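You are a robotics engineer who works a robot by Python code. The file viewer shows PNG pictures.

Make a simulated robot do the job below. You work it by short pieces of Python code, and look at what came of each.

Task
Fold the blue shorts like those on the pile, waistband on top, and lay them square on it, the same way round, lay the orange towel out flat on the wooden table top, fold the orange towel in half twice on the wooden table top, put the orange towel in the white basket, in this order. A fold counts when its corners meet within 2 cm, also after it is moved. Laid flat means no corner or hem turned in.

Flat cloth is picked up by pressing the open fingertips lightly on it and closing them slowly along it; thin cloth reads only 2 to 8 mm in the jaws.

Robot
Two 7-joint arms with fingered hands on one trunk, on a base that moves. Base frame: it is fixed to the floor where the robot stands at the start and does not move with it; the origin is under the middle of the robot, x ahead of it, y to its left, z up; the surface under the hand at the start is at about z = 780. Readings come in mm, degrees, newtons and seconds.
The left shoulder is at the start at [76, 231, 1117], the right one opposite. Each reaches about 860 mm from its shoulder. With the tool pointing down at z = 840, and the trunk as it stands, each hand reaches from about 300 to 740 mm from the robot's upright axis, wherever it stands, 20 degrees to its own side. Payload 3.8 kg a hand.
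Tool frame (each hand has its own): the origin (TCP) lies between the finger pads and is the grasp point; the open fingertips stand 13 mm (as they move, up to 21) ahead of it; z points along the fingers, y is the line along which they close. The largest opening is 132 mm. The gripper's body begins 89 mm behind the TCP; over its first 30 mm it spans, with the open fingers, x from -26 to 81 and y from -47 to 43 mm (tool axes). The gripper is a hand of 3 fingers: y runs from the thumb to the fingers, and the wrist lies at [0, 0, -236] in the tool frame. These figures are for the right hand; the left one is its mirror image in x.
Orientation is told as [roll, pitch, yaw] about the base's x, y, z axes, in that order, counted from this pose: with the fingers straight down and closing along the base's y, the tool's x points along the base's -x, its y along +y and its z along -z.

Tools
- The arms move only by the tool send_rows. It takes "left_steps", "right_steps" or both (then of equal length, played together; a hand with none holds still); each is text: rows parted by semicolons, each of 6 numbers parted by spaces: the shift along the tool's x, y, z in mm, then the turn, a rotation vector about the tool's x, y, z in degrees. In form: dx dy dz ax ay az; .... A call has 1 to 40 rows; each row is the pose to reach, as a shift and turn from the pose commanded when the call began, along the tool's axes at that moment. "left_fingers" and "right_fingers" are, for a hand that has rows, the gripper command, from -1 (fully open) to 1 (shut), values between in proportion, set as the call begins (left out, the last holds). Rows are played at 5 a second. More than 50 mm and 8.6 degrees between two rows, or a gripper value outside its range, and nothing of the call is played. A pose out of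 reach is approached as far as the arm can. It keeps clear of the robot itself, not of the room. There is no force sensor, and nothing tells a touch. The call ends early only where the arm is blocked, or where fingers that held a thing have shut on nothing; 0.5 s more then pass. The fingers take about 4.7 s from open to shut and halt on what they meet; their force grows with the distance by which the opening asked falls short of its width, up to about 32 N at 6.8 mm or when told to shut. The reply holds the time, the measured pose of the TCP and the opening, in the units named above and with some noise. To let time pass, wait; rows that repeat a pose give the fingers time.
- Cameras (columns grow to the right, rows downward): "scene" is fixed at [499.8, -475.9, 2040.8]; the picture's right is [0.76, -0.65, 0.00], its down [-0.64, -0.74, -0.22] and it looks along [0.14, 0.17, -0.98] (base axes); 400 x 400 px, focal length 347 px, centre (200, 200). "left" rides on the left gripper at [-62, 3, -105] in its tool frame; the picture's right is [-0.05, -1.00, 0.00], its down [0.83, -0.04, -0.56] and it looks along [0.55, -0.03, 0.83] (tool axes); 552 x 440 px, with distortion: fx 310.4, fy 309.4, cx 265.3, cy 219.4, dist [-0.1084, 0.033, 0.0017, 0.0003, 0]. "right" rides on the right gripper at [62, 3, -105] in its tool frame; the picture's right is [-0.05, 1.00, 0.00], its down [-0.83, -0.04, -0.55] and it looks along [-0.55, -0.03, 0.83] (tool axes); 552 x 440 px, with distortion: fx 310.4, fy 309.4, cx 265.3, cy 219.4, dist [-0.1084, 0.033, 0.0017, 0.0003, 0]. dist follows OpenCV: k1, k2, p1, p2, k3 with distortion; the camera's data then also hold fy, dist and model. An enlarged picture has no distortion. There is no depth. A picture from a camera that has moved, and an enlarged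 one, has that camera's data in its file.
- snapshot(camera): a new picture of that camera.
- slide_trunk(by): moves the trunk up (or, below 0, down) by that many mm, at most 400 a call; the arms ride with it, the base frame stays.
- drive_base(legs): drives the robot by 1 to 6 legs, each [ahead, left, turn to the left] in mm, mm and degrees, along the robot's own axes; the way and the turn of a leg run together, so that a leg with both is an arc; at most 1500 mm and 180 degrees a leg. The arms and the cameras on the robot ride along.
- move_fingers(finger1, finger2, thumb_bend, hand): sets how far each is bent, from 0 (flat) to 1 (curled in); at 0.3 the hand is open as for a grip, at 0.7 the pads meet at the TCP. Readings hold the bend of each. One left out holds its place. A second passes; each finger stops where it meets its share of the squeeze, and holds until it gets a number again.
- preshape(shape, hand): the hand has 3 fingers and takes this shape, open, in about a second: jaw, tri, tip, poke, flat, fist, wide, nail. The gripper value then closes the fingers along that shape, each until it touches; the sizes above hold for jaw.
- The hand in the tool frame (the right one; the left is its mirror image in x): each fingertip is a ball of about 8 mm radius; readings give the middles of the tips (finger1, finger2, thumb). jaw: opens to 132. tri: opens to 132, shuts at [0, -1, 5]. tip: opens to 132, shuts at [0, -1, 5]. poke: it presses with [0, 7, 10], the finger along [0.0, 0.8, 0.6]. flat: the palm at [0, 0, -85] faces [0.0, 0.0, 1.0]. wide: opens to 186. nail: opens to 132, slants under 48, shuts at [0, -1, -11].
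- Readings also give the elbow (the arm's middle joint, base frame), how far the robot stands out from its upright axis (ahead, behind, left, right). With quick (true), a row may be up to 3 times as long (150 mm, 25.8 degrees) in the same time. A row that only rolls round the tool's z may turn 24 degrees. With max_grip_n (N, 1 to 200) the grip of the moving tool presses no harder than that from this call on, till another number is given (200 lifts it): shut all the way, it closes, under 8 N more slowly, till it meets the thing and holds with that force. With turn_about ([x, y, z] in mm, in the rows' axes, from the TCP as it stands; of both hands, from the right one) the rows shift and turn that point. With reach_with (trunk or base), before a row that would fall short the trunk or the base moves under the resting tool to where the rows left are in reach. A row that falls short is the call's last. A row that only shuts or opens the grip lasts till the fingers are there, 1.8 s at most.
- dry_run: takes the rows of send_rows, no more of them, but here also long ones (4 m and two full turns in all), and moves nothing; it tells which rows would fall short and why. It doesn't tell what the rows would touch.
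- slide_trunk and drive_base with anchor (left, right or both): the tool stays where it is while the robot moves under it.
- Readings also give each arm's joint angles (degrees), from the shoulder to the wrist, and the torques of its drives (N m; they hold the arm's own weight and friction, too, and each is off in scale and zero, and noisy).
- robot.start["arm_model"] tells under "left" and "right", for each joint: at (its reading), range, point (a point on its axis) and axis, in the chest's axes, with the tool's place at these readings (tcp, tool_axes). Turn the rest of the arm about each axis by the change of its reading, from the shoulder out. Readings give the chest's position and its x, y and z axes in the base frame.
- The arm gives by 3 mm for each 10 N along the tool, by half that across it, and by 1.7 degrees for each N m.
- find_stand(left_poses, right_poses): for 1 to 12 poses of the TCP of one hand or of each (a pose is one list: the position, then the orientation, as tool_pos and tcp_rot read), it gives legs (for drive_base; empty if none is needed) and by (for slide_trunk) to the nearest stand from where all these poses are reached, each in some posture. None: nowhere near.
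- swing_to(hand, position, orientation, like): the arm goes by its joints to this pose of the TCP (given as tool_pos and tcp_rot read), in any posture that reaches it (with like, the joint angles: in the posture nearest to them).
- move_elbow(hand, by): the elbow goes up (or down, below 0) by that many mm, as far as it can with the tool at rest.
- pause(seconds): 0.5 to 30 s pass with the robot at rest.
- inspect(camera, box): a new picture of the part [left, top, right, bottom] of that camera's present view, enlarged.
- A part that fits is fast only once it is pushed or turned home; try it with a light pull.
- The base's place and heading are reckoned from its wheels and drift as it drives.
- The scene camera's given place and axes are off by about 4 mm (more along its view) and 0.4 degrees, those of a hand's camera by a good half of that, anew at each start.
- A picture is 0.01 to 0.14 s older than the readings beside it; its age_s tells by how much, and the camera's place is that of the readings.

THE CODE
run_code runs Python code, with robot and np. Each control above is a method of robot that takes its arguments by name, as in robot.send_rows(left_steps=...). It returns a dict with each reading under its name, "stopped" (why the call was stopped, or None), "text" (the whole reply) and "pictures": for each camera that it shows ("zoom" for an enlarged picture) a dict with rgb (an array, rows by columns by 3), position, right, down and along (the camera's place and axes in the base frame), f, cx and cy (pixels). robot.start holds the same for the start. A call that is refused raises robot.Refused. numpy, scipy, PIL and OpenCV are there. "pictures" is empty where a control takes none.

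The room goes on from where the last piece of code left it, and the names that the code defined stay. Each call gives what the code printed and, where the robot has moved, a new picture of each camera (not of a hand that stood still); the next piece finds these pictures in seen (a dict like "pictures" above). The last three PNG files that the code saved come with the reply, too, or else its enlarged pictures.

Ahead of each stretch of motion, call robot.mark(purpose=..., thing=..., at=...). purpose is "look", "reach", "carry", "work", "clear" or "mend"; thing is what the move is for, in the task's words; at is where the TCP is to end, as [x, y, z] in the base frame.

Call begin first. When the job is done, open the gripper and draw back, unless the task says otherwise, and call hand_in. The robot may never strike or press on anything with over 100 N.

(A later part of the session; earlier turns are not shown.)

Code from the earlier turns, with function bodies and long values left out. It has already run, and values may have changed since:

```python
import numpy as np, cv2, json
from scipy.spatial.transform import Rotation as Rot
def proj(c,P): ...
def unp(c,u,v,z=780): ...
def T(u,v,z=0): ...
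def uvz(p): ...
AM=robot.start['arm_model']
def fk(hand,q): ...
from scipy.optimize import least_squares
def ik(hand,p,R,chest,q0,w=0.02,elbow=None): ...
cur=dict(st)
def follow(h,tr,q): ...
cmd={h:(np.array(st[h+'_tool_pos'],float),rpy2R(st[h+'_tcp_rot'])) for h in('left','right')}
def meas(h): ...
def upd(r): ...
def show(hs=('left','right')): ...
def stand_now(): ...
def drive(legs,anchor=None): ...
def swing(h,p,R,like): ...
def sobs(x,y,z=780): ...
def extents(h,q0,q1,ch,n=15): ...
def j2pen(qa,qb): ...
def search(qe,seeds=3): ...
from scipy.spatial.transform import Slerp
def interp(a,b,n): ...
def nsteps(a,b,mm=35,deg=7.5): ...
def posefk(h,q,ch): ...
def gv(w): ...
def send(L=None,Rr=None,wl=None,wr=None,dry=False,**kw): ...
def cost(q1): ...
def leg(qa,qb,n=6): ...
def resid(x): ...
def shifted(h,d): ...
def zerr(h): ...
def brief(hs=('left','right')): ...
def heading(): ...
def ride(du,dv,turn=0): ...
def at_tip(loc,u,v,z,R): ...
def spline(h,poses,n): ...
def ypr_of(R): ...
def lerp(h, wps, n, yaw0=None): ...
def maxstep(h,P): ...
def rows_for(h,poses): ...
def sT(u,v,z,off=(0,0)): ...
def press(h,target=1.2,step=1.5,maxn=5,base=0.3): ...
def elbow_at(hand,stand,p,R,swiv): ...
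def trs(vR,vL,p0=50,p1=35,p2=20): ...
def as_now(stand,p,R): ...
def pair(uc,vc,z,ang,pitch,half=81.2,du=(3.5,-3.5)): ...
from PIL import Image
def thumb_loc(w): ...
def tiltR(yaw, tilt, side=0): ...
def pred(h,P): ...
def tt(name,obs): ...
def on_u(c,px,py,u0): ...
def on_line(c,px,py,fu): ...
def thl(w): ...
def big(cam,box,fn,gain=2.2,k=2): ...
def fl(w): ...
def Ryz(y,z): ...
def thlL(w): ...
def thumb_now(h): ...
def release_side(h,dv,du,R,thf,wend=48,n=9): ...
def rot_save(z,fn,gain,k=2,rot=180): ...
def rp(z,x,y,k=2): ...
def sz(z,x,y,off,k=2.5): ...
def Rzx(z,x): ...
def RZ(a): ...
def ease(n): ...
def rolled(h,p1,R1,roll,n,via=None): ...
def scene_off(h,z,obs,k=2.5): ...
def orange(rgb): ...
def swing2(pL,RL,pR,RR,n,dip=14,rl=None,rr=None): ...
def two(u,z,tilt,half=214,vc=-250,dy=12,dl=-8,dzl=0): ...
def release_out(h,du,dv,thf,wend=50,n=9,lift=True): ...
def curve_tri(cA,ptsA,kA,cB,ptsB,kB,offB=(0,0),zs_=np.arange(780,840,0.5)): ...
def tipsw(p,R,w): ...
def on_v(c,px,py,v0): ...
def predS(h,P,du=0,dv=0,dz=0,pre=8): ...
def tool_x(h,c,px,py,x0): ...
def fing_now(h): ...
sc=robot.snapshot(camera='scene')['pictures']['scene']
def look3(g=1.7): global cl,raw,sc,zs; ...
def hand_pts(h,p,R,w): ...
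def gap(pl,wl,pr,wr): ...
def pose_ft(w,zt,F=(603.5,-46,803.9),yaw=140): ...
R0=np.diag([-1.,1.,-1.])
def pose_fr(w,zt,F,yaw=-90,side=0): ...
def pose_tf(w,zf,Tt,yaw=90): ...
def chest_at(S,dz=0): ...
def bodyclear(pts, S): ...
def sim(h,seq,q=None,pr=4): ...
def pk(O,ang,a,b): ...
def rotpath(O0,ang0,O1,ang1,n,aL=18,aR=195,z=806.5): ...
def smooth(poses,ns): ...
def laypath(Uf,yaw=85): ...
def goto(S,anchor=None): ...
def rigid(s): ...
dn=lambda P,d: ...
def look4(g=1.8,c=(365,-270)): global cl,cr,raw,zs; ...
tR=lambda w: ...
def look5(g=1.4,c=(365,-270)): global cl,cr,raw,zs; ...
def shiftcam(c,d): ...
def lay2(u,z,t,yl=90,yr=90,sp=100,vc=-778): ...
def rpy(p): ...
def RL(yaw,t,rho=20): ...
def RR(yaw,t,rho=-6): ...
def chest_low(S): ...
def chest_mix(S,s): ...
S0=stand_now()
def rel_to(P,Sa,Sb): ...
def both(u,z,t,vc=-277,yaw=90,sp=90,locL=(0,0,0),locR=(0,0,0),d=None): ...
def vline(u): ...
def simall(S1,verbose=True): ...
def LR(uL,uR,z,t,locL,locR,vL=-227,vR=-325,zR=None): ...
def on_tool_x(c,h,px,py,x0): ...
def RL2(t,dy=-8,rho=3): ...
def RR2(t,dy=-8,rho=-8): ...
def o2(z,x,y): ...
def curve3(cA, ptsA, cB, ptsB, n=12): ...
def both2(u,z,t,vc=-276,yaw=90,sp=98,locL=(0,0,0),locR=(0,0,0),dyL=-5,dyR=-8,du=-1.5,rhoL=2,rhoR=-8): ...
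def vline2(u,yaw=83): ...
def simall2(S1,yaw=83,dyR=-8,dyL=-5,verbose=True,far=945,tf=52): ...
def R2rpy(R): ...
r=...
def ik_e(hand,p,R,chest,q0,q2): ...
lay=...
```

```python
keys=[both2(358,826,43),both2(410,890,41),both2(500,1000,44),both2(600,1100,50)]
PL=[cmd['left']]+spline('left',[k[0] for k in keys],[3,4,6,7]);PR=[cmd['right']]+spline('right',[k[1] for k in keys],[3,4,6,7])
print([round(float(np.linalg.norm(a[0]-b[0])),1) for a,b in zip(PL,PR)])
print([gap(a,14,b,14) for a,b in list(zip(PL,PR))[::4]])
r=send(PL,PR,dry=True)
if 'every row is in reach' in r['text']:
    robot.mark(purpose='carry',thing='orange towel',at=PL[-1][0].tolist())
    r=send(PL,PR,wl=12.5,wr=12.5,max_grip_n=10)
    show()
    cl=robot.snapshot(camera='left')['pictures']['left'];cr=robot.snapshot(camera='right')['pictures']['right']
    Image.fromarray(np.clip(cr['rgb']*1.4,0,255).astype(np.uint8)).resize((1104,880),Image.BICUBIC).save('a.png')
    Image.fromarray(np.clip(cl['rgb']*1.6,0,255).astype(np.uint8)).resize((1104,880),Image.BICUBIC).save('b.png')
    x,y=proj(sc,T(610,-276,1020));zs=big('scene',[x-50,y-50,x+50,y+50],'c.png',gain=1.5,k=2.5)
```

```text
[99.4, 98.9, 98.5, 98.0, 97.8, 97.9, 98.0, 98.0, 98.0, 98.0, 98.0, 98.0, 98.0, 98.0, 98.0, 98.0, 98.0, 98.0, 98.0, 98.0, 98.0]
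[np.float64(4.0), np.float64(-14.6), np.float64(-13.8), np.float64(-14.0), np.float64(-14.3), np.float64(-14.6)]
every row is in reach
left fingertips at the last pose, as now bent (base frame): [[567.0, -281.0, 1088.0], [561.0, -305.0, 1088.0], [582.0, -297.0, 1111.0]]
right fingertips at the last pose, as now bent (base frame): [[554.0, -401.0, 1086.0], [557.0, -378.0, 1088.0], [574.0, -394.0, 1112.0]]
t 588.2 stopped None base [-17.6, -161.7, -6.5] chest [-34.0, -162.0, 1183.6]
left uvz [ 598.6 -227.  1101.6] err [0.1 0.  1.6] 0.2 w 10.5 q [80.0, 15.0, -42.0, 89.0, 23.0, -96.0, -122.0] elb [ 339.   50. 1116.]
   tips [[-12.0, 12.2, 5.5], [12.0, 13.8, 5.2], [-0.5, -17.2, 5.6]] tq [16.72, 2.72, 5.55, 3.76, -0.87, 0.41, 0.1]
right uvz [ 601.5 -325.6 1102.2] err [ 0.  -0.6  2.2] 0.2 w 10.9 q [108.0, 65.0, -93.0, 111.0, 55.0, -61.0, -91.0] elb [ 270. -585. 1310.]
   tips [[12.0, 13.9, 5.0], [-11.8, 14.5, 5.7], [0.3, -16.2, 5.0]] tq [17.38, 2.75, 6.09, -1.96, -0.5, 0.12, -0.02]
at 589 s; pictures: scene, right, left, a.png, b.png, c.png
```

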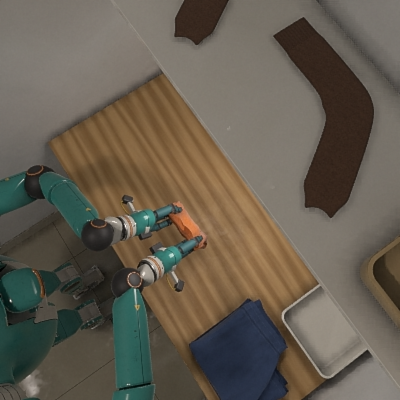

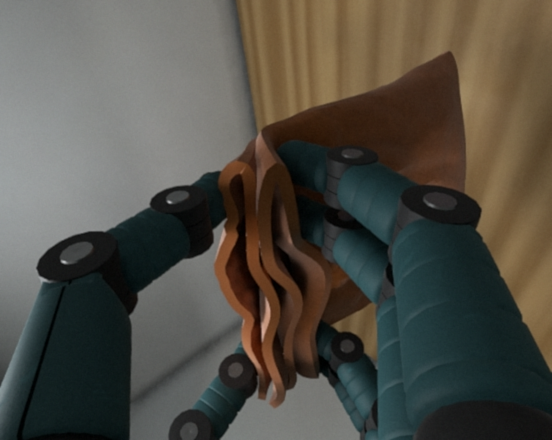

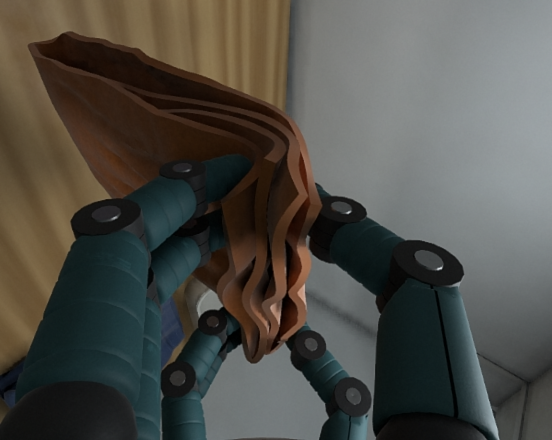

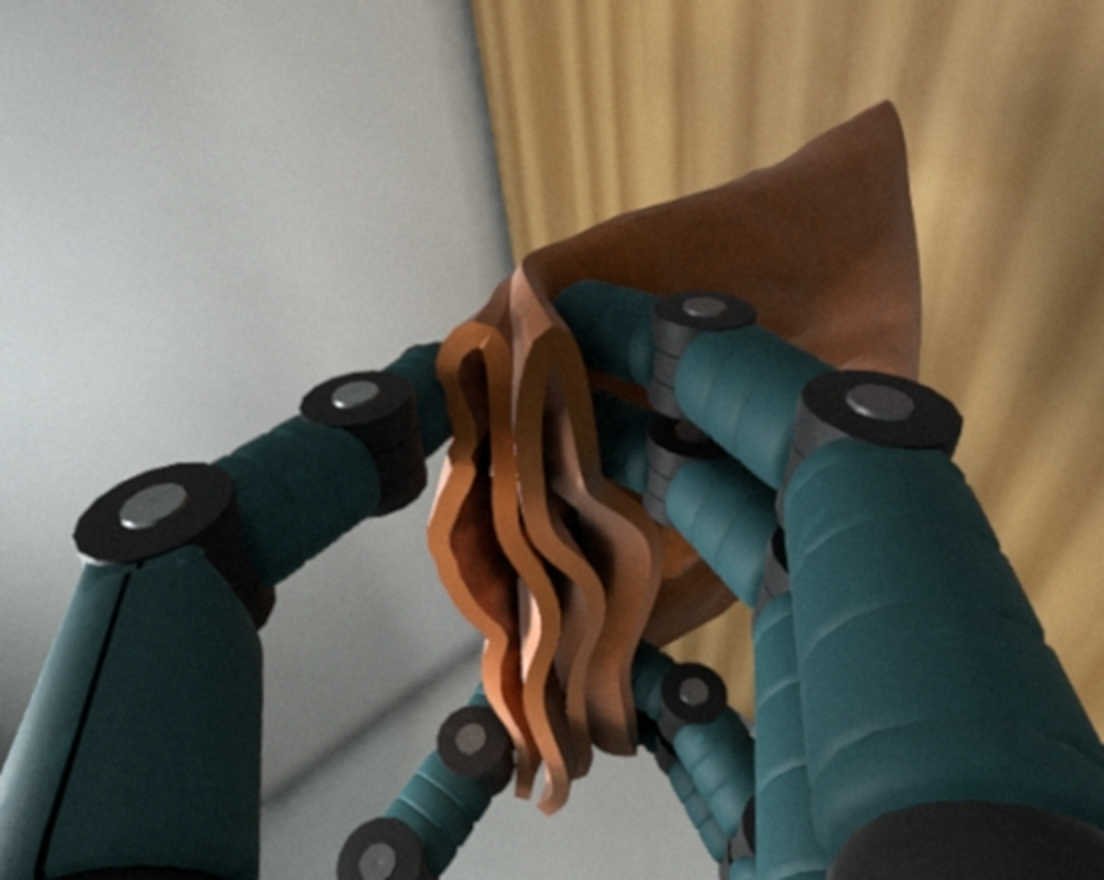

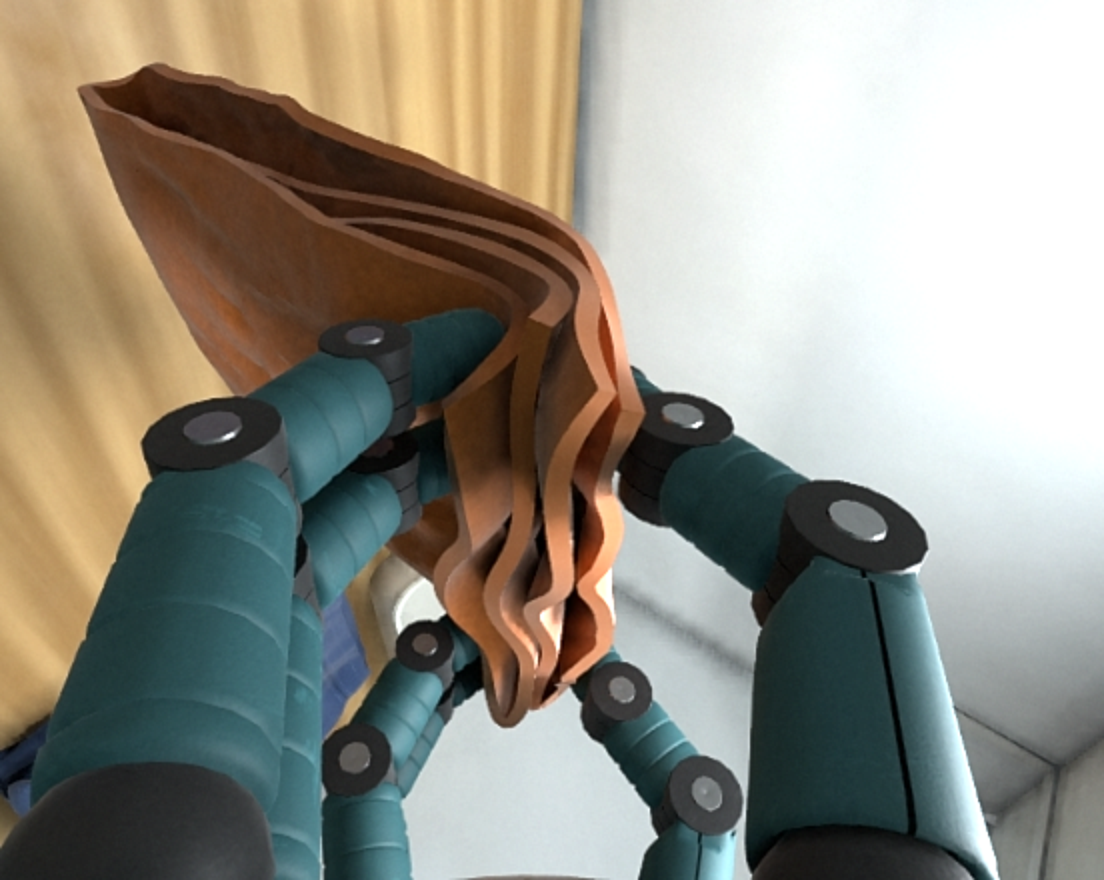

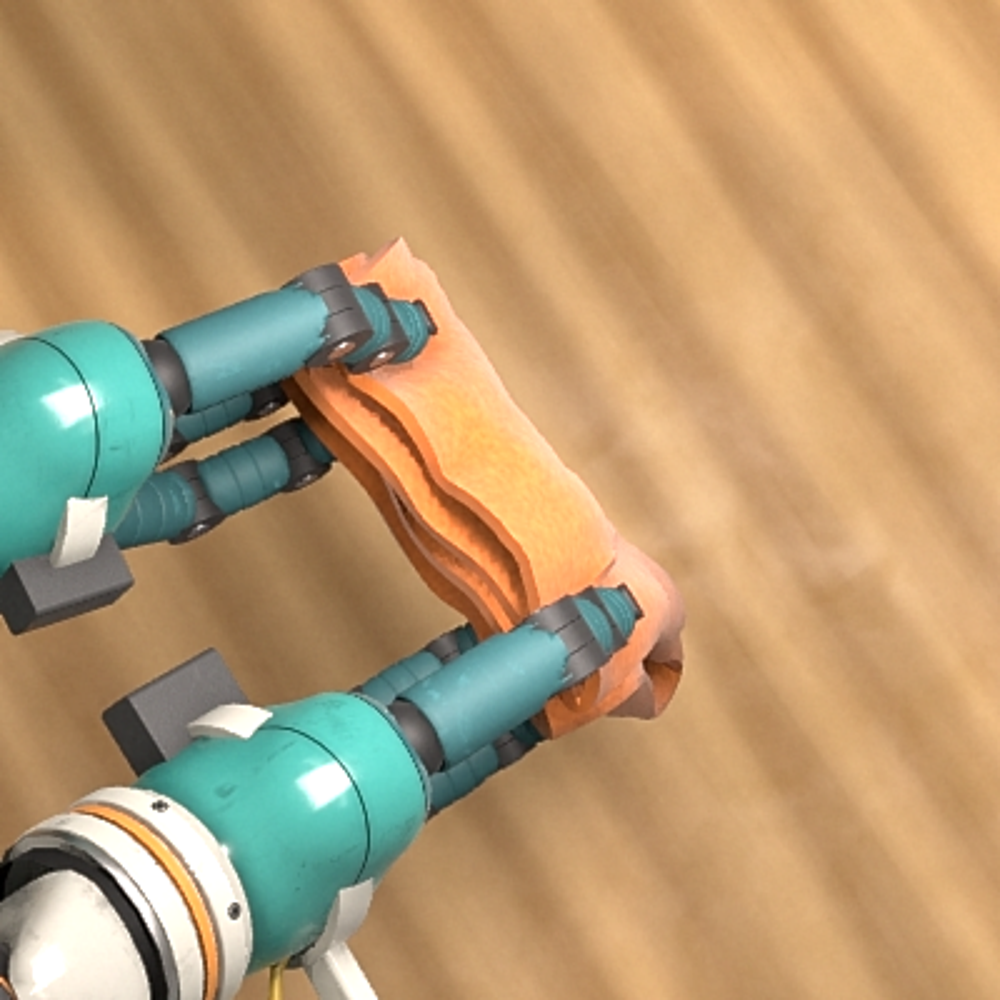

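```python
for nm,c,x,y,vs in (('Lbot',cl,85,92,(-185,-200,-215)),('Ltop',cl,152,66,(-185,-200,-215)),('R',cr,888,102,(-335,-350,-365))):
    print(nm,[on_v(c,x/2,y/2,v) for v in vs])
for (x,y) in ((400,238),(655,715),(683,665)):
    print([uvz(unp(zs,x/2.5,y/2.5,z)).round().tolist() for z in (1090,1000,900)])
print(cur['stands out'])
```

```text
Lbot [[594.0, -185.0, 920.0], [628.0, -200.0, 798.0], [663.0, -215.0, 677.0]]
Ltop [[632.0, -185.0, 879.0], [686.0, -200.0, 738.0], [740.0, -215.0, 596.0]]
R [[665.0, -335.0, 815.0], [625.0, -350.0, 909.0], [585.0, -365.0, 1002.0]]
[[622.0, -206.0, 1090.0], [629.0, -186.0, 1000.0], [637.0, -164.0, 900.0]]
[[606.0, -356.0, 1090.0], [612.0, -351.0, 1000.0], [617.0, -344.0, 900.0]]
[[620.0, -349.0, 1090.0], [627.0, -343.0, 1000.0], [634.0, -336.0, 900.0]]
[620.0, 280.0, 310.0, 490.0]
at 589 s; pictures: none, as the robot has not moved
```

```python
robot.mark(purpose='carry',thing='orange towel',at=cmd['left'][0].tolist())
r=upd(robot.slide_trunk(by=-100,anchor='both'))
print(r['text'][:300])
show()
print(cur['chest position'],cur['chest axes'],cur['trunk travel left (down, up)'],cur['stands out'])
print(np.linalg.norm(meas('left')[0]-meas('right')[0]))
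```

```text
time: 591.3
left_tool_pos: [568.9, -293.6, 1100.9]
left_tcp_rot: [-50.3, 1.4, 77.2]
left_gripper_width: 10.5
left_shape: jaw
left_bend: [0.67, 0.67, 0.66]
left_fingertips: [[-12.0, 12.2, 5.5], [12.0, 13.8, 5.2], [-0.5, -17.2, 5.6]]
left_joint angles: [107.0, 16.8, -31.8, 96.0, 24.9, -113.9, -125.1]

t 591.3 stopped None base [-17.6, -161.7, -6.5] chest [22.8, -168.5, 1081.6]
left uvz [ 598.5 -227.3 1100.9] err [-0.  -0.3  0.9] 0.4 w 10.5 q [107.0, 17.0, -32.0, 96.0, 25.0, -114.0, -125.0] elb [ 406.   18. 1052.]
   tips [[-12.0, 12.2, 5.5], [12.0, 13.8, 5.2], [-0.5, -17.2, 5.6]] tq [15.75, 2.57, 4.71, 3.0, -0.69, 0.53, 0.04]
right uvz [ 601.1 -326.2 1101.3] err [-0.4 -1.2  1.3] 0.3 w 10.9 q [134.0, 76.0, -80.0, 118.0, 68.0, -76.0, -99.0] elb [ 301. -607. 1222.]
   tips [[12.0, 13.9, 5.0], [-11.8, 14.5, 5.7], [0.3, -16.2, 5.0]] tq [13.53, 0.78, 5.26, -2.19, -0.57, 0.33, 0.04]
[22.8, -168.5, 1081.6] [[0.893, -0.1013, -0.4385], [0.1127, 0.9936, 0.0], [0.4357, -0.0494, 0.8988]] [-382.0, 99.0] [620.0, 280.0, 310.0, 510.0]
98.8755278114863
at 591 s; pictures: scene
```

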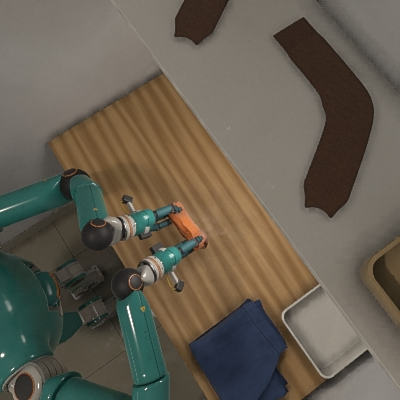

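```python
S0=stand_now()
def sim3(S1,yaw=84,over=(955,1085,58),lays=((975,1010,58),(925,950,42),(865,875,26),(800,802,10)),q2=None,verbose=True):
    ov=both2(*over,vc=vline2(over[0],yaw),yaw=yaw)
    ext=tuple(rel_to(p,S1,S0) for p in ov)
    lay=[both2(u,z,t,vc=vline2(u,yaw),yaw=yaw) for u,z,t in lays]
    for i,h in enumerate(('left','right')):
        P=spline(h,[ext[i]],[10])
        o=follow(h,[(chest_at(S0),p,R) for p,R in P],np.array(cur[h+'_joint angles'],float))
        if verbose:
            for j in (4,9):
                q,e,pts=o[j];print(h,uvz(P[j][0]).round(),q.round(),round(e,1),'elb',uvz(pts[3]).round())
        q=o[-1][0]
        if h=='right' and q2: q,e,pts=ik_e(h,*ext[i],chest_at(S0),q,q2)
        tr=[(chest_at(S1),p,R) for p,R in smooth([ov[i]]+[k[i] for k in lay],[3]*len(lay))]
        o=follow(h,tr,q)
        for j in range(0,len(tr),3):
            q,e,pts=o[j];print('  ',h,uvz(tr[j][1]).round(),q.round(),round(e,1),'elb',uvz(pts[3]).round(),'wr',uvz(pts[5]).round())
    return ext
for S in [(205,-452,-22),(215,-450,-20)]:
    print(S);sim3(S,q2=36)
```

```text
(205, -452, -22)
left [ 701. -182. 1092.] [ 107.   21.  -34.   80.   20. -100. -128.] 0.0 elb [ 409.   38. 1059.]
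left [ 804. -138. 1085.] [ 113.   19.  -35.   53.   14.  -81. -129.] 0.0 elb [ 408.   20. 1086.]
   left [ 959. -730. 1085.] [ 113.   19.  -35.   53.   14.  -81. -129.] 0.0 elb [ 651. -435. 1086.] wr [ 764. -683. 1210.]
   left [ 979. -732. 1010.] [ 107.   18.  -37.   50.   11.  -73. -126.] 0.0 elb [ 650. -432. 1049.] wr [ 784. -685. 1135.]
   left [ 929. -726.  950.] [ 104.   16.  -34.   52.   20.  -84. -129.] 0.0 elb [ 646. -435. 1033.] wr [ 775. -688. 1126.]
   left [ 869. -720.  875.] [  99.   13.  -31.   54.   27.  -93. -129.] 0.0 elb [ 637. -437. 1003.] wr [ 769. -692. 1087.]
   left [ 804. -713.  802.] [  94.   10.  -29.   52.   33.  -99. -128.] 0.0 elb [ 622. -442.  973.] wr [ 765. -697. 1035.]
right [ 717. -278. 1092.] [ 128.   63.  -82.   93.   64.  -60. -114.] 0.0 elb [ 352. -552. 1201.]
right [ 833. -231. 1085.] [ 124.   44.  -80.   56.   73.  -44. -142.] 0.0 elb [ 398. -459. 1167.]
   right [ 951. -827. 1085.] [ 110.   36.  -43.   55.   49.  -59. -152.] 0.0 elb [ 479. -864. 1097.] wr [ 751. -811. 1209.]
   right [ 971. -829. 1010.] [ 105.   32.  -44.   51.   47.  -51. -153.] 0.0 elb [ 483. -854. 1062.] wr [ 771. -813. 1134.]
   right [ 921. -824.  950.] [ 103.   34.  -44.   55.   54.  -65. -153.] 0.0 elb [ 475. -867. 1052.] wr [ 761. -818. 1124.]
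   right [ 861. -818.  875.] [  98.   36.  -45.   58.   61.  -77. -152.] 0.0 elb [ 465. -877. 1028.] wr [ 754. -825. 1085.]
   right [ 796. -811.  802.] [  93.   35.  -46.   58.   67.  -86. -152.] 0.0 elb [ 455. -881. 1001.] wr [ 749. -833. 1032.]
(215, -450, -20)
left [ 697. -199. 1092.] [ 108.   19.  -34.   79.   19.  -99. -128.] 0.0 elb [ 408.   28. 1061.]
left [ 795. -171. 1085.] [ 114.   16.  -36.   51.   14.  -80. -129.] 0.0 elb [ 405.    2. 1089.]
   left [ 959. -730. 1085.] [ 114.   16.  -36.   51.   14.  -80. -129.] 0.0 elb [ 651. -434. 1089.] wr [ 764. -683. 1210.]
   left [ 979. -732. 1010.] [ 108.   15.  -38.   49.   11.  -73. -126.] 0.0 elb [ 650. -431. 1052.] wr [ 784. -685. 1135.]
   left [ 929. -726.  950.] [ 105.   13.  -35.   51.   20.  -84. -128.] 0.0 elb [ 646. -433. 1036.] wr [ 775. -688. 1126.]
   left [ 869. -720.  875.] [ 101.   10.  -32.   52.   27.  -92. -128.] 0.0 elb [ 637. -436. 1007.] wr [ 769. -692. 1087.]
   left [ 804. -713.  802.] [  96.    7.  -29.   50.   33.  -98. -128.] 0.0 elb [ 622. -441.  977.] wr [ 765. -697. 1035.]
right [ 712. -295. 1092.] [ 128.   65.  -82.   96.   64.  -61. -113.] 0.0 elb [ 344. -564. 1201.]
right [ 822. -265. 1085.] [ 124.   50.  -81.   64.   71.  -45. -137.] 0.0 elb [ 388. -493. 1172.]
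   right [ 951. -827. 1085.] [ 104.   36.  -29.   63.   40.  -67. -155.] 0.0 elb [ 495. -866. 1064.] wr [ 751. -811. 1209.]
   right [ 971. -829. 1010.] [  98.   33.  -31.   59.   38.  -58. -155.] 0.0 elb [ 494. -858. 1029.] wr [ 771. -813. 1134.]
   right [ 921. -824.  950.] [  96.   35.  -31.   63.   45.  -73. -154.] 0.0 elb [ 486. -868. 1018.] wr [ 761. -818. 1124.]
   right [ 861. -818.  875.] [  91.   35.  -31.   66.   51.  -84. -153.] 0.0 elb [ 474. -876.  994.] wr [ 754. -825. 1085.]
   right [ 796. -811.  802.] [  86.   35.  -32.   66.   57.  -93. -152.] 0.0 elb [ 461. -879.  967.] wr [ 749. -833. 1032.]
at 591 s; pictures: none, as the robot has not moved
```

```python
def score(S1,yaw=84,over=(955,1085,58),lays=((975,1010,58),(925,950,42),(865,875,26),(800,802,10))):
    ov=both2(*over,vc=vline2(over[0],yaw),yaw=yaw)
    ext=tuple(rel_to(p,S1,S0) for p in ov)
    lay=[both2(u,z,t,vc=vline2(u,yaw),yaw=yaw) for u,z,t in lays];out=[]
    for i,h in enumerate(('left','right')):
        P=spline(h,[ext[i]],[8])
        tr=[(chest_at(S0),p,R) for p,R in P]+[(chest_at(S1),p,R) for p,R in smooth([ov[i]]+[k[i] for k in lay],[2]*len(lay))]
        o=follow(h,tr,np.array(cur[h+'_joint angles'],float))[8:]
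        Q=np.array([x[0] for x in o]);E=np.array([uvz(x[2][3]) for x in o])
        out.append('%s q4min %d q7min %d e %.1f elbv %d..%d'%(h,Q[:,3].min(),Q[:,6].min(),max(x[1] for x in o),E[0,1],E[:,1].min()))
    print(S1,yaw,out)
for S in [(205,-430,-22),(205,-415,-22),(205,-430,-25),(205,-415,-25),(195,-430,-24),(205,-440,-27)]:
    score(S)
score((205,-425,-24),yaw=82)
```

```text
(205, -430, -22) 84 ['left q4min 39 q7min -129 e 0.0 elbv -435..-443', 'right q4min 48 q7min -153 e 0.0 elbv -858..-876']
(205, -415, -22) 84 ['left q4min 29 q7min -131 e 0.0 elbv -437..-447', 'right q4min 45 q7min -155 e 0.0 elbv -846..-864']
(205, -430, -25) 84 ['left q4min 47 q7min -128 e 0.0 elbv -432..-439', 'right q4min 39 q7min -156 e 0.0 elbv -841..-860']
(205, -415, -25) 84 ['left q4min 40 q7min -128 e 0.0 elbv -432..-440', 'right q4min 36 q7min -160 e 0.0 elbv -828..-847']
(195, -430, -24) 84 ['left q4min 40 q7min -129 e 0.0 elbv -437..-444', 'right q4min 35 q7min -159 e 0.0 elbv -833..-853']
(205, -440, -27) 84 ['left q4min 55 q7min -128 e 0.0 elbv -432..-437', 'right q4min 34 q7min -159 e 0.0 elbv -835..-856']
(205, -425, -24) 82 ['left q4min 41 q7min -130 e 0.0 elbv -434..-440', 'right q4min 42 q7min -153 e 0.0 elbv -844..-864']
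at 591 s; pictures: none, as the robot has not moved
```

```python
S1=(207,-425,-24.5);yawB=84
ov=both2(950,1088,58,vc=vline2(950,yawB),yaw=yawB)
ext=tuple(rel_to(p,S1,S0) for p in ov)
n=9
s=(1-np.cos(np.linspace(0,np.pi,n+1)[1:]))/2
def lerp(a,b,s): return [(a[0]*(1-k)+b[0]*k,Slerp([0,1],Rot.from_matrix([a[1],b[1]]))(k).as_matrix()) for k in s]
PL=lerp(cmd['left'],ext[0],s);PR=lerp(cmd['right'],ext[1],s)
print([round(float(np.linalg.norm(a[0]-b[0])),1) for a,b in zip(PL,PR)])
r=send(PL,PR,dry=True)
if 'every row is in reach' in r['text']:
    robot.mark(purpose='carry',thing='orange towel',at=ov[0][0].tolist())
    r=send(PL,PR)
    show()
    e=np.array(cur['right_elbow'],float)
    eS1=uvz(rel_to((e,np.eye(3)),S0,S1)[0]);print('right elbow after drive',eS1.round())
```

```text
[97.9, 97.5, 97.1, 96.8, 96.8, 97.1, 97.5, 97.9, 98.0]
every row is in reach
left fingertips at the last pose, as now bent (base frame): [[783.0, -209.0, 1076.0], [785.0, -233.0, 1076.0], [800.0, -219.0, 1102.0]]
right fingertips at the last pose, as now bent (base frame): [[809.0, -327.0, 1075.0], [805.0, -304.0, 1076.0], [823.0, -315.0, 1101.0]]
t 595.4 stopped None base [-17.6, -161.7, -6.5] chest [23.0, -168.4, 1081.4]
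left uvz [ 806.7 -129.3 1089.4] err [0.4 0.3 1.4] 0.3 w 10.5 q [114.0, 19.0, -36.0, 51.0, 14.0, -81.0, -128.0] elb [ 408.   17. 1093.]
   tips [[-12.0, 12.2, 5.5], [12.0, 13.8, 5.2], [-0.5, -17.2, 5.6]] tq [19.49, 3.16, 3.96, 4.11, -0.8, 0.56, 0.08]
right uvz [ 841.  -222.  1090.5] err [ 0.8 -0.4  2.5] 0.3 w 10.8 q [124.0, 41.0, -78.0, 50.0, 77.0, -44.0, -149.0] elb [ 401. -444. 1164.]
   tips [[12.0, 13.9, 5.0], [-11.8, 14.5, 5.7], [0.3, -16.2, 5.0]] tq [23.38, 3.69, 4.72, -1.1, -0.17, 0.64, -0.04]
right elbow after drive [ 454. -847. 1164.]
at 595 s; pictures: scene, right, left
```

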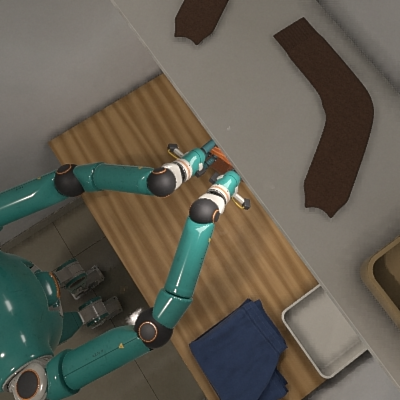

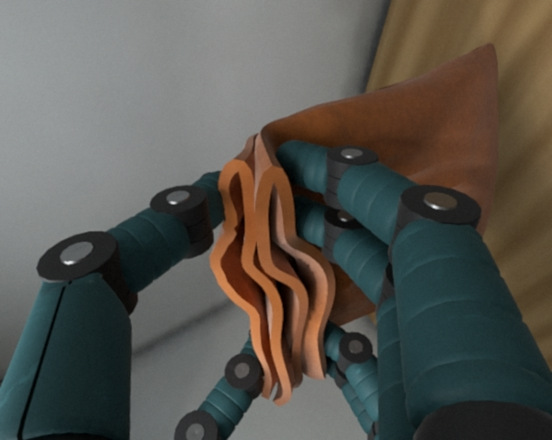

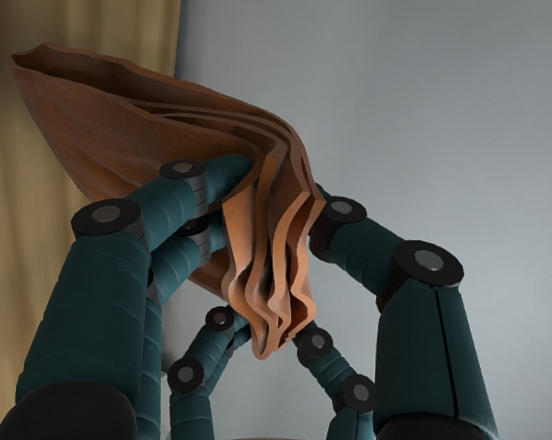

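```python
c0={h:(cmd[h][0].copy(),cmd[h][1].copy()) for h in cmd};Sb=stand_now()
r=goto(S1)
S1m=stand_now();print(S1m)
for h in cmd: cmd[h]=rel_to(c0[h],Sb,S1m)
show()
cl=robot.snapshot(camera='left')['pictures']['left'];cr=robot.snapshot(camera='right')['pictures']['right']
Image.fromarray(np.clip(cr['rgb']*1.4,0,255).astype(np.uint8)).resize((1104,880),Image.BICUBIC).save('a.png')
Image.fromarray(np.clip(cl['rgb']*1.6,0,255).astype(np.uint8)).resize((1104,880),Image.BICUBIC).save('b.png')
zs=big('scene',[150,200,400,400],'c.png',gain=1.5,k=2.5)
```

```text
(np.float64(210.8536565535111), np.float64(-425.76758392110355), -24.7)
t 599.0 stopped None base [161.3, -446.9, -31.2] chest [192.0, -466.4, 1081.3]
left uvz [ 953.2 -728.9 1088.9] err [-3.2  3.5  0.9] 0.2 w 10.5 q [114.0, 19.0, -36.0, 51.0, 14.0, -81.0, -128.0] elb [ 652. -429. 1093.]
   tips [[-12.0, 12.2, 5.5], [12.0, 13.8, 5.2], [-0.5, -17.2, 5.6]] tq [19.88, 4.08, 3.55, 4.05, -0.68, 0.53, 0.0]
right uvz [ 946.  -827.  1089.9] err [-2.8  3.1  1.9] 0.2 w 10.8 q [124.0, 41.0, -78.0, 50.0, 77.0, -44.0, -149.0] elb [ 452. -845. 1164.]
   tips [[12.0, 13.9, 5.0], [-11.8, 14.5, 5.7], [0.3, -16.2, 5.0]] tq [23.07, 3.69, 4.61, -1.14, -0.1, 0.71, -0.06]
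at 600 s; pictures: scene, right, left, a.png, b.png, c.png
```

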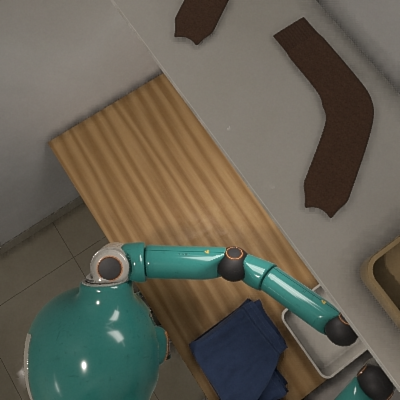

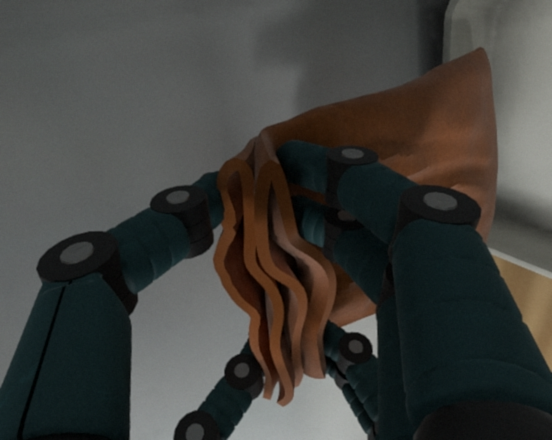

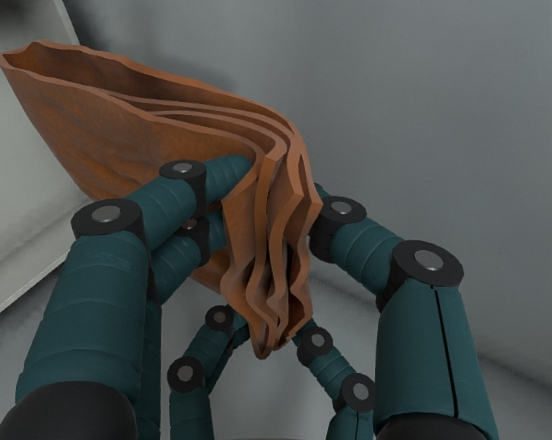

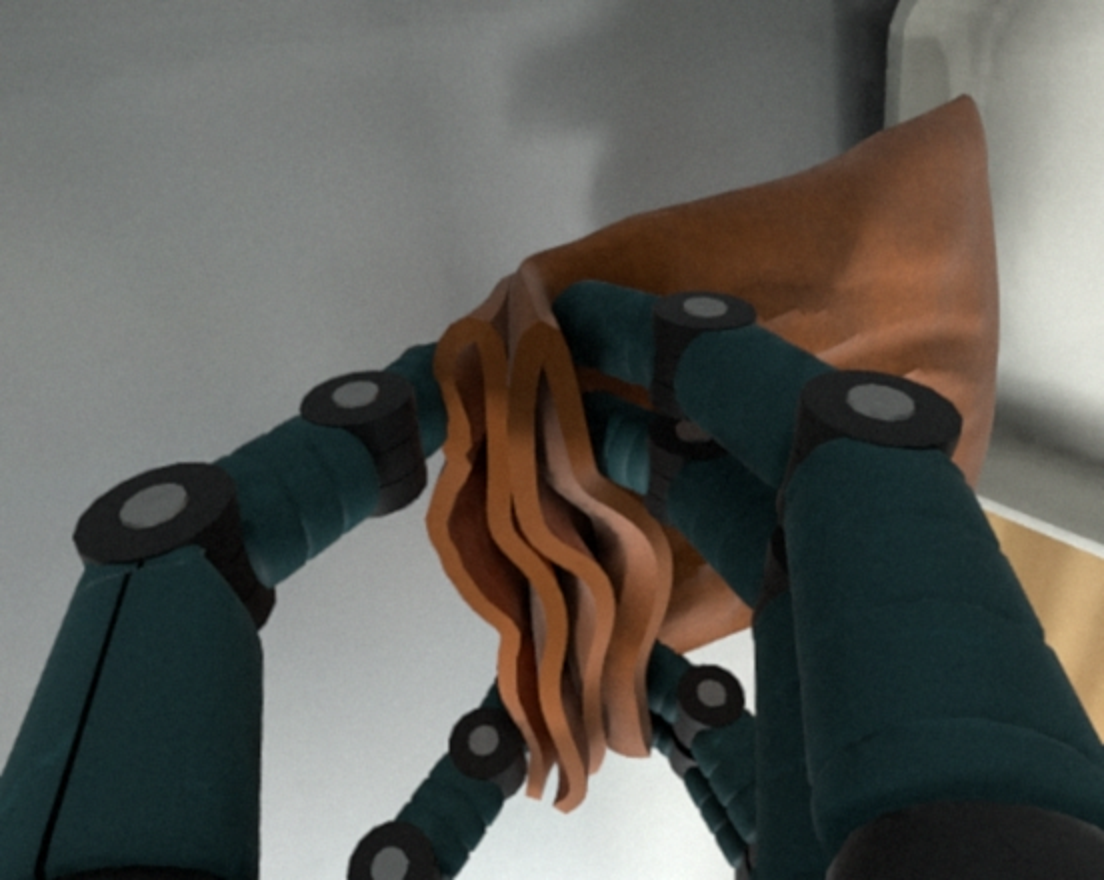

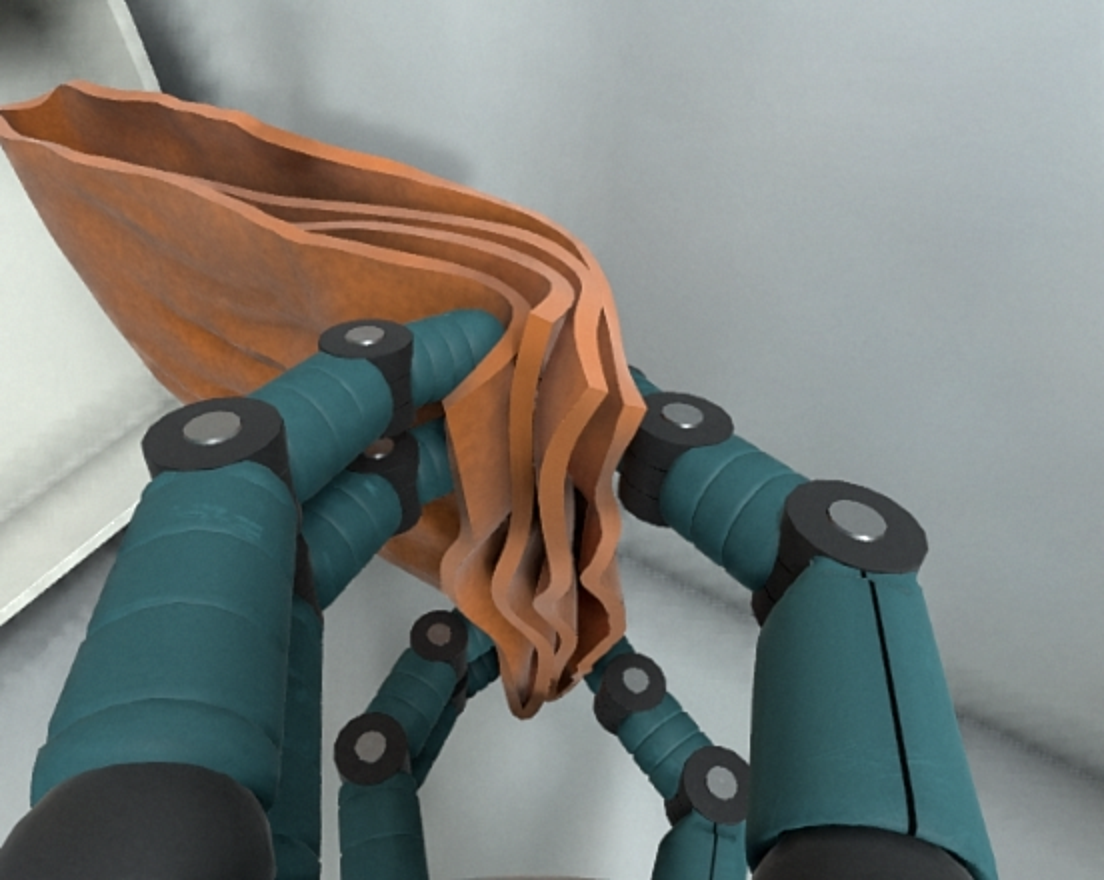

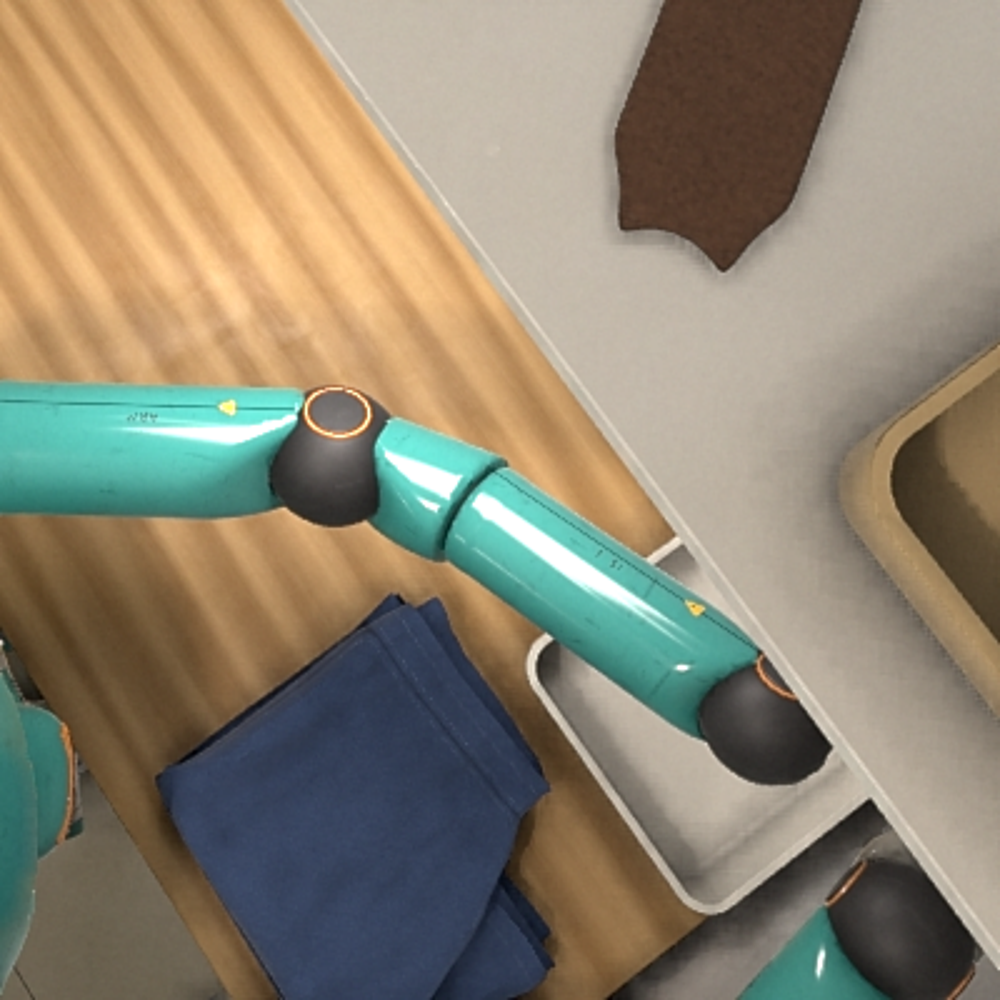

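```python
for h,dz in (('left',1.3),('right',2.2)):
    p,R=meas(h);cmd[h]=(p-T(0.4,0,dz),cmd[h][1])
    print(h,np.degrees(Rot.from_matrix(R@cmd[h][1].T).as_rotvec()).round(2))
for nm,c,pts in (('R far rim outer',cr,[(886,120),(888,60),(893,20),(903,0)]),('R left rim',cr,[(1000,508),(1100,550)]),('L far rim outer',cl,[(122,0),(142,45),(160,88)]),('L right rim',cl,[(0,620),(70,567),(135,518)])):
    print(nm,[uvz(unp(c,x/2,y/2,857)).round().tolist() for x,y in pts])
for nm,c,pts in (('L right floor edge',cl,[(0,500),(130,415)]),('R floor',cr,[(945,60),(940,20),(1010,420),(1100,450)])):
    print(nm,[uvz(unp(c,x/2,y/2,785)).round().tolist() for x,y in pts])
for nm,c,x,y in (('Lbot',cl,0,118),('Ltop',cl,72,82),('R',cr,967,97),('Rmid',cr,998,320),('Rmid2',cr,985,470)):
    print(nm,[uvz(unp(c,x/2,y/2,z)).round().tolist() for z in (880,895,910)])
zr=big('right',[400,0,552,160],'a.png',gain=1.6,k=2)
zl=big('left',[0,0,200,160],'b.png',gain=1.6,k=2)
```

```text
left [-0.01 -0.19 -0.1 ]
right [ 0.08  0.03 -0.19]
R far rim outer [[1020.0, -848.0, 857.0], [1020.0, -872.0, 857.0], [1019.0, -887.0, 857.0], [1015.0, -893.0, 857.0]]
R left rim [[945.0, -675.0, 857.0], [904.0, -674.0, 857.0]]
L far rim outer [[1029.0, -675.0, 857.0], [1030.0, -691.0, 857.0], [1030.0, -708.0, 857.0]]
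L right rim [[851.0, -879.0, 857.0], [886.0, -881.0, 857.0], [922.0, -883.0, 857.0]]
L right floor edge [[887.0, -875.0, 785.0], [967.0, -878.0, 785.0]]
R floor [[1034.0, -867.0, 785.0], [1038.0, -885.0, 785.0], [976.0, -681.0, 785.0], [932.0, -680.0, 785.0]]
Lbot [[960.0, -696.0, 880.0], [955.0, -693.0, 895.0], [951.0, -690.0, 910.0]]
Ltop [[987.0, -692.0, 880.0], [981.0, -690.0, 895.0], [975.0, -687.0, 910.0]]
R [[975.0, -857.0, 880.0], [967.0, -859.0, 895.0], [960.0, -860.0, 910.0]]
Rmid [[953.0, -776.0, 880.0], [947.0, -782.0, 895.0], [941.0, -788.0, 910.0]]
Rmid2 [[947.0, -708.0, 880.0], [941.0, -718.0, 895.0], [935.0, -728.0, 910.0]]
at 600 s; pictures: a.png, b.png
```

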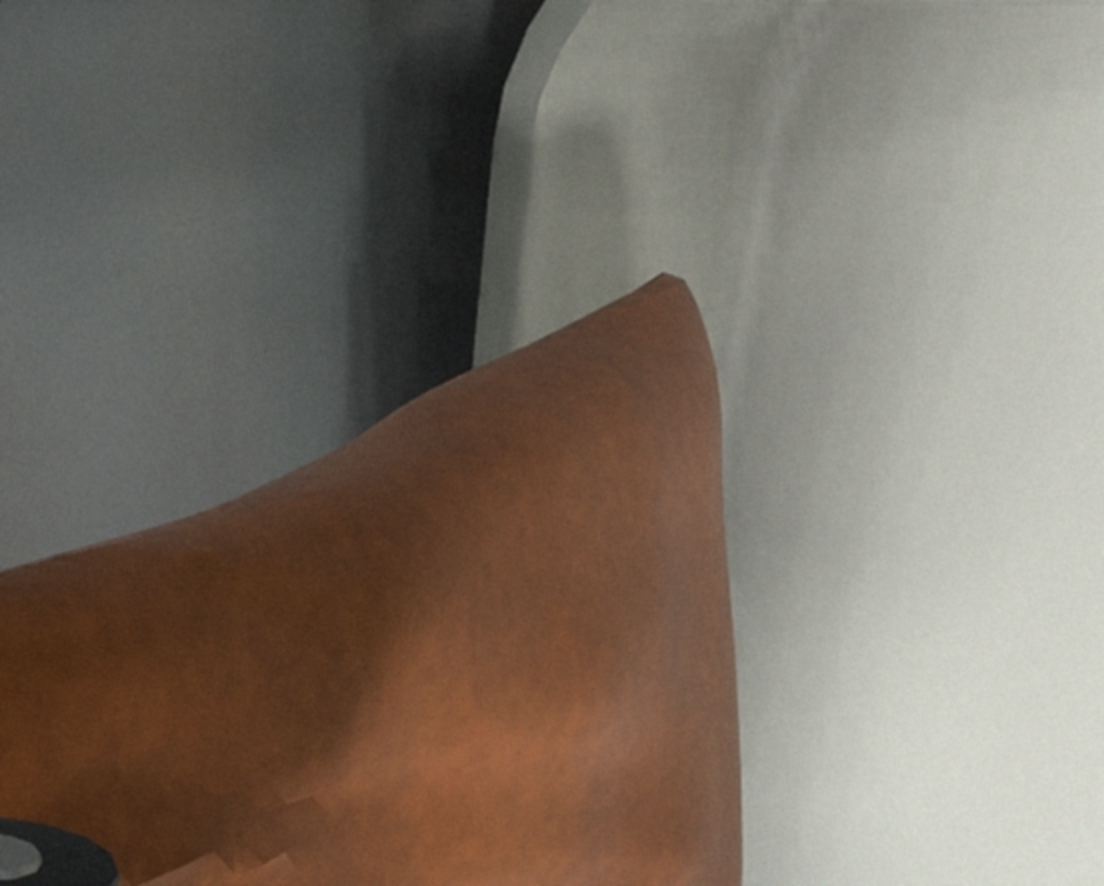

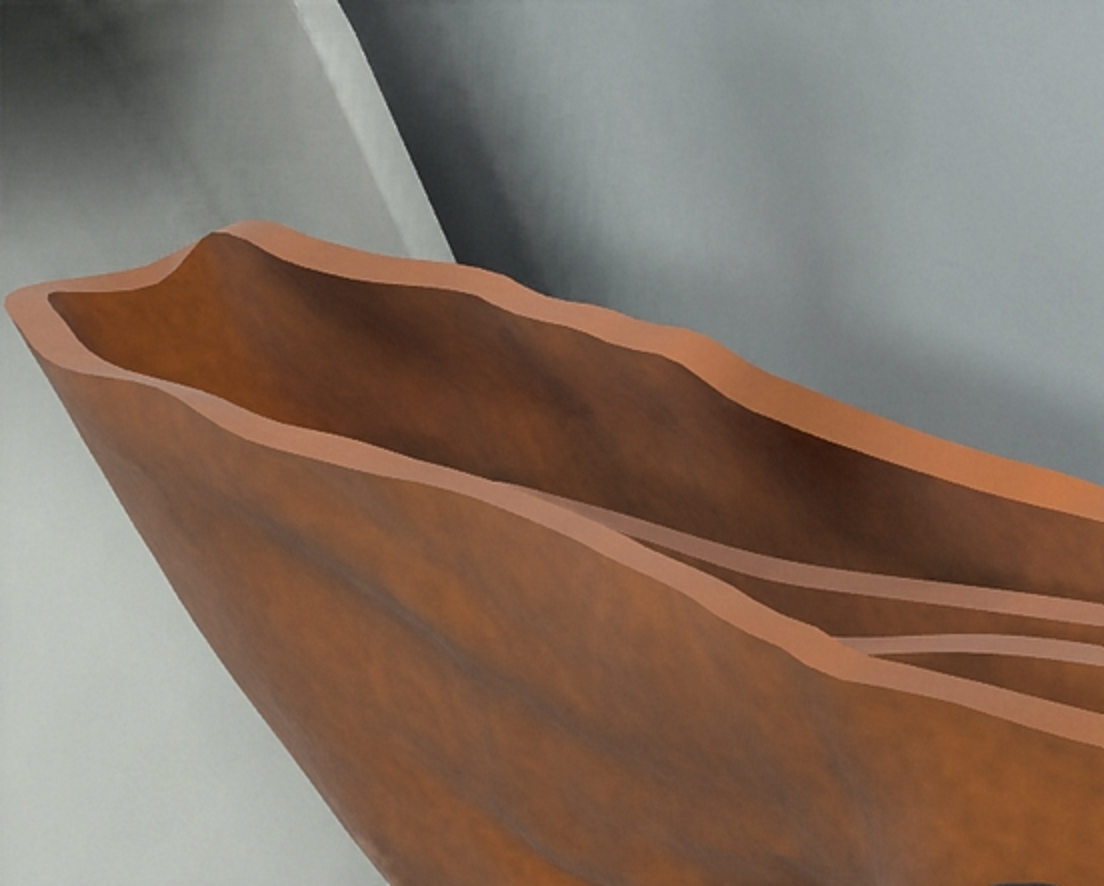

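```python
zs2=big('scene',[270,270,380,390],'c.png',gain=1.5,k=2.5)
cl=robot.snapshot(camera='left')['pictures']['left'];cr=robot.snapshot(camera='right')['pictures']['right']
zr=big('right',[472,220,552,300],'a.png',gain=1.6,k=2)
zl=big('left',[0,220,100,320],'b.png',gain=1.6,k=2)
print(uvz(cl['position']),uvz(cr['position']))
```

```text
[ 878.19272982 -647.0450597  1140.1       ] [ 847.88889336 -880.17413875 1138.5       ]
at 600 s; pictures: c.png, a.png, b.png
```

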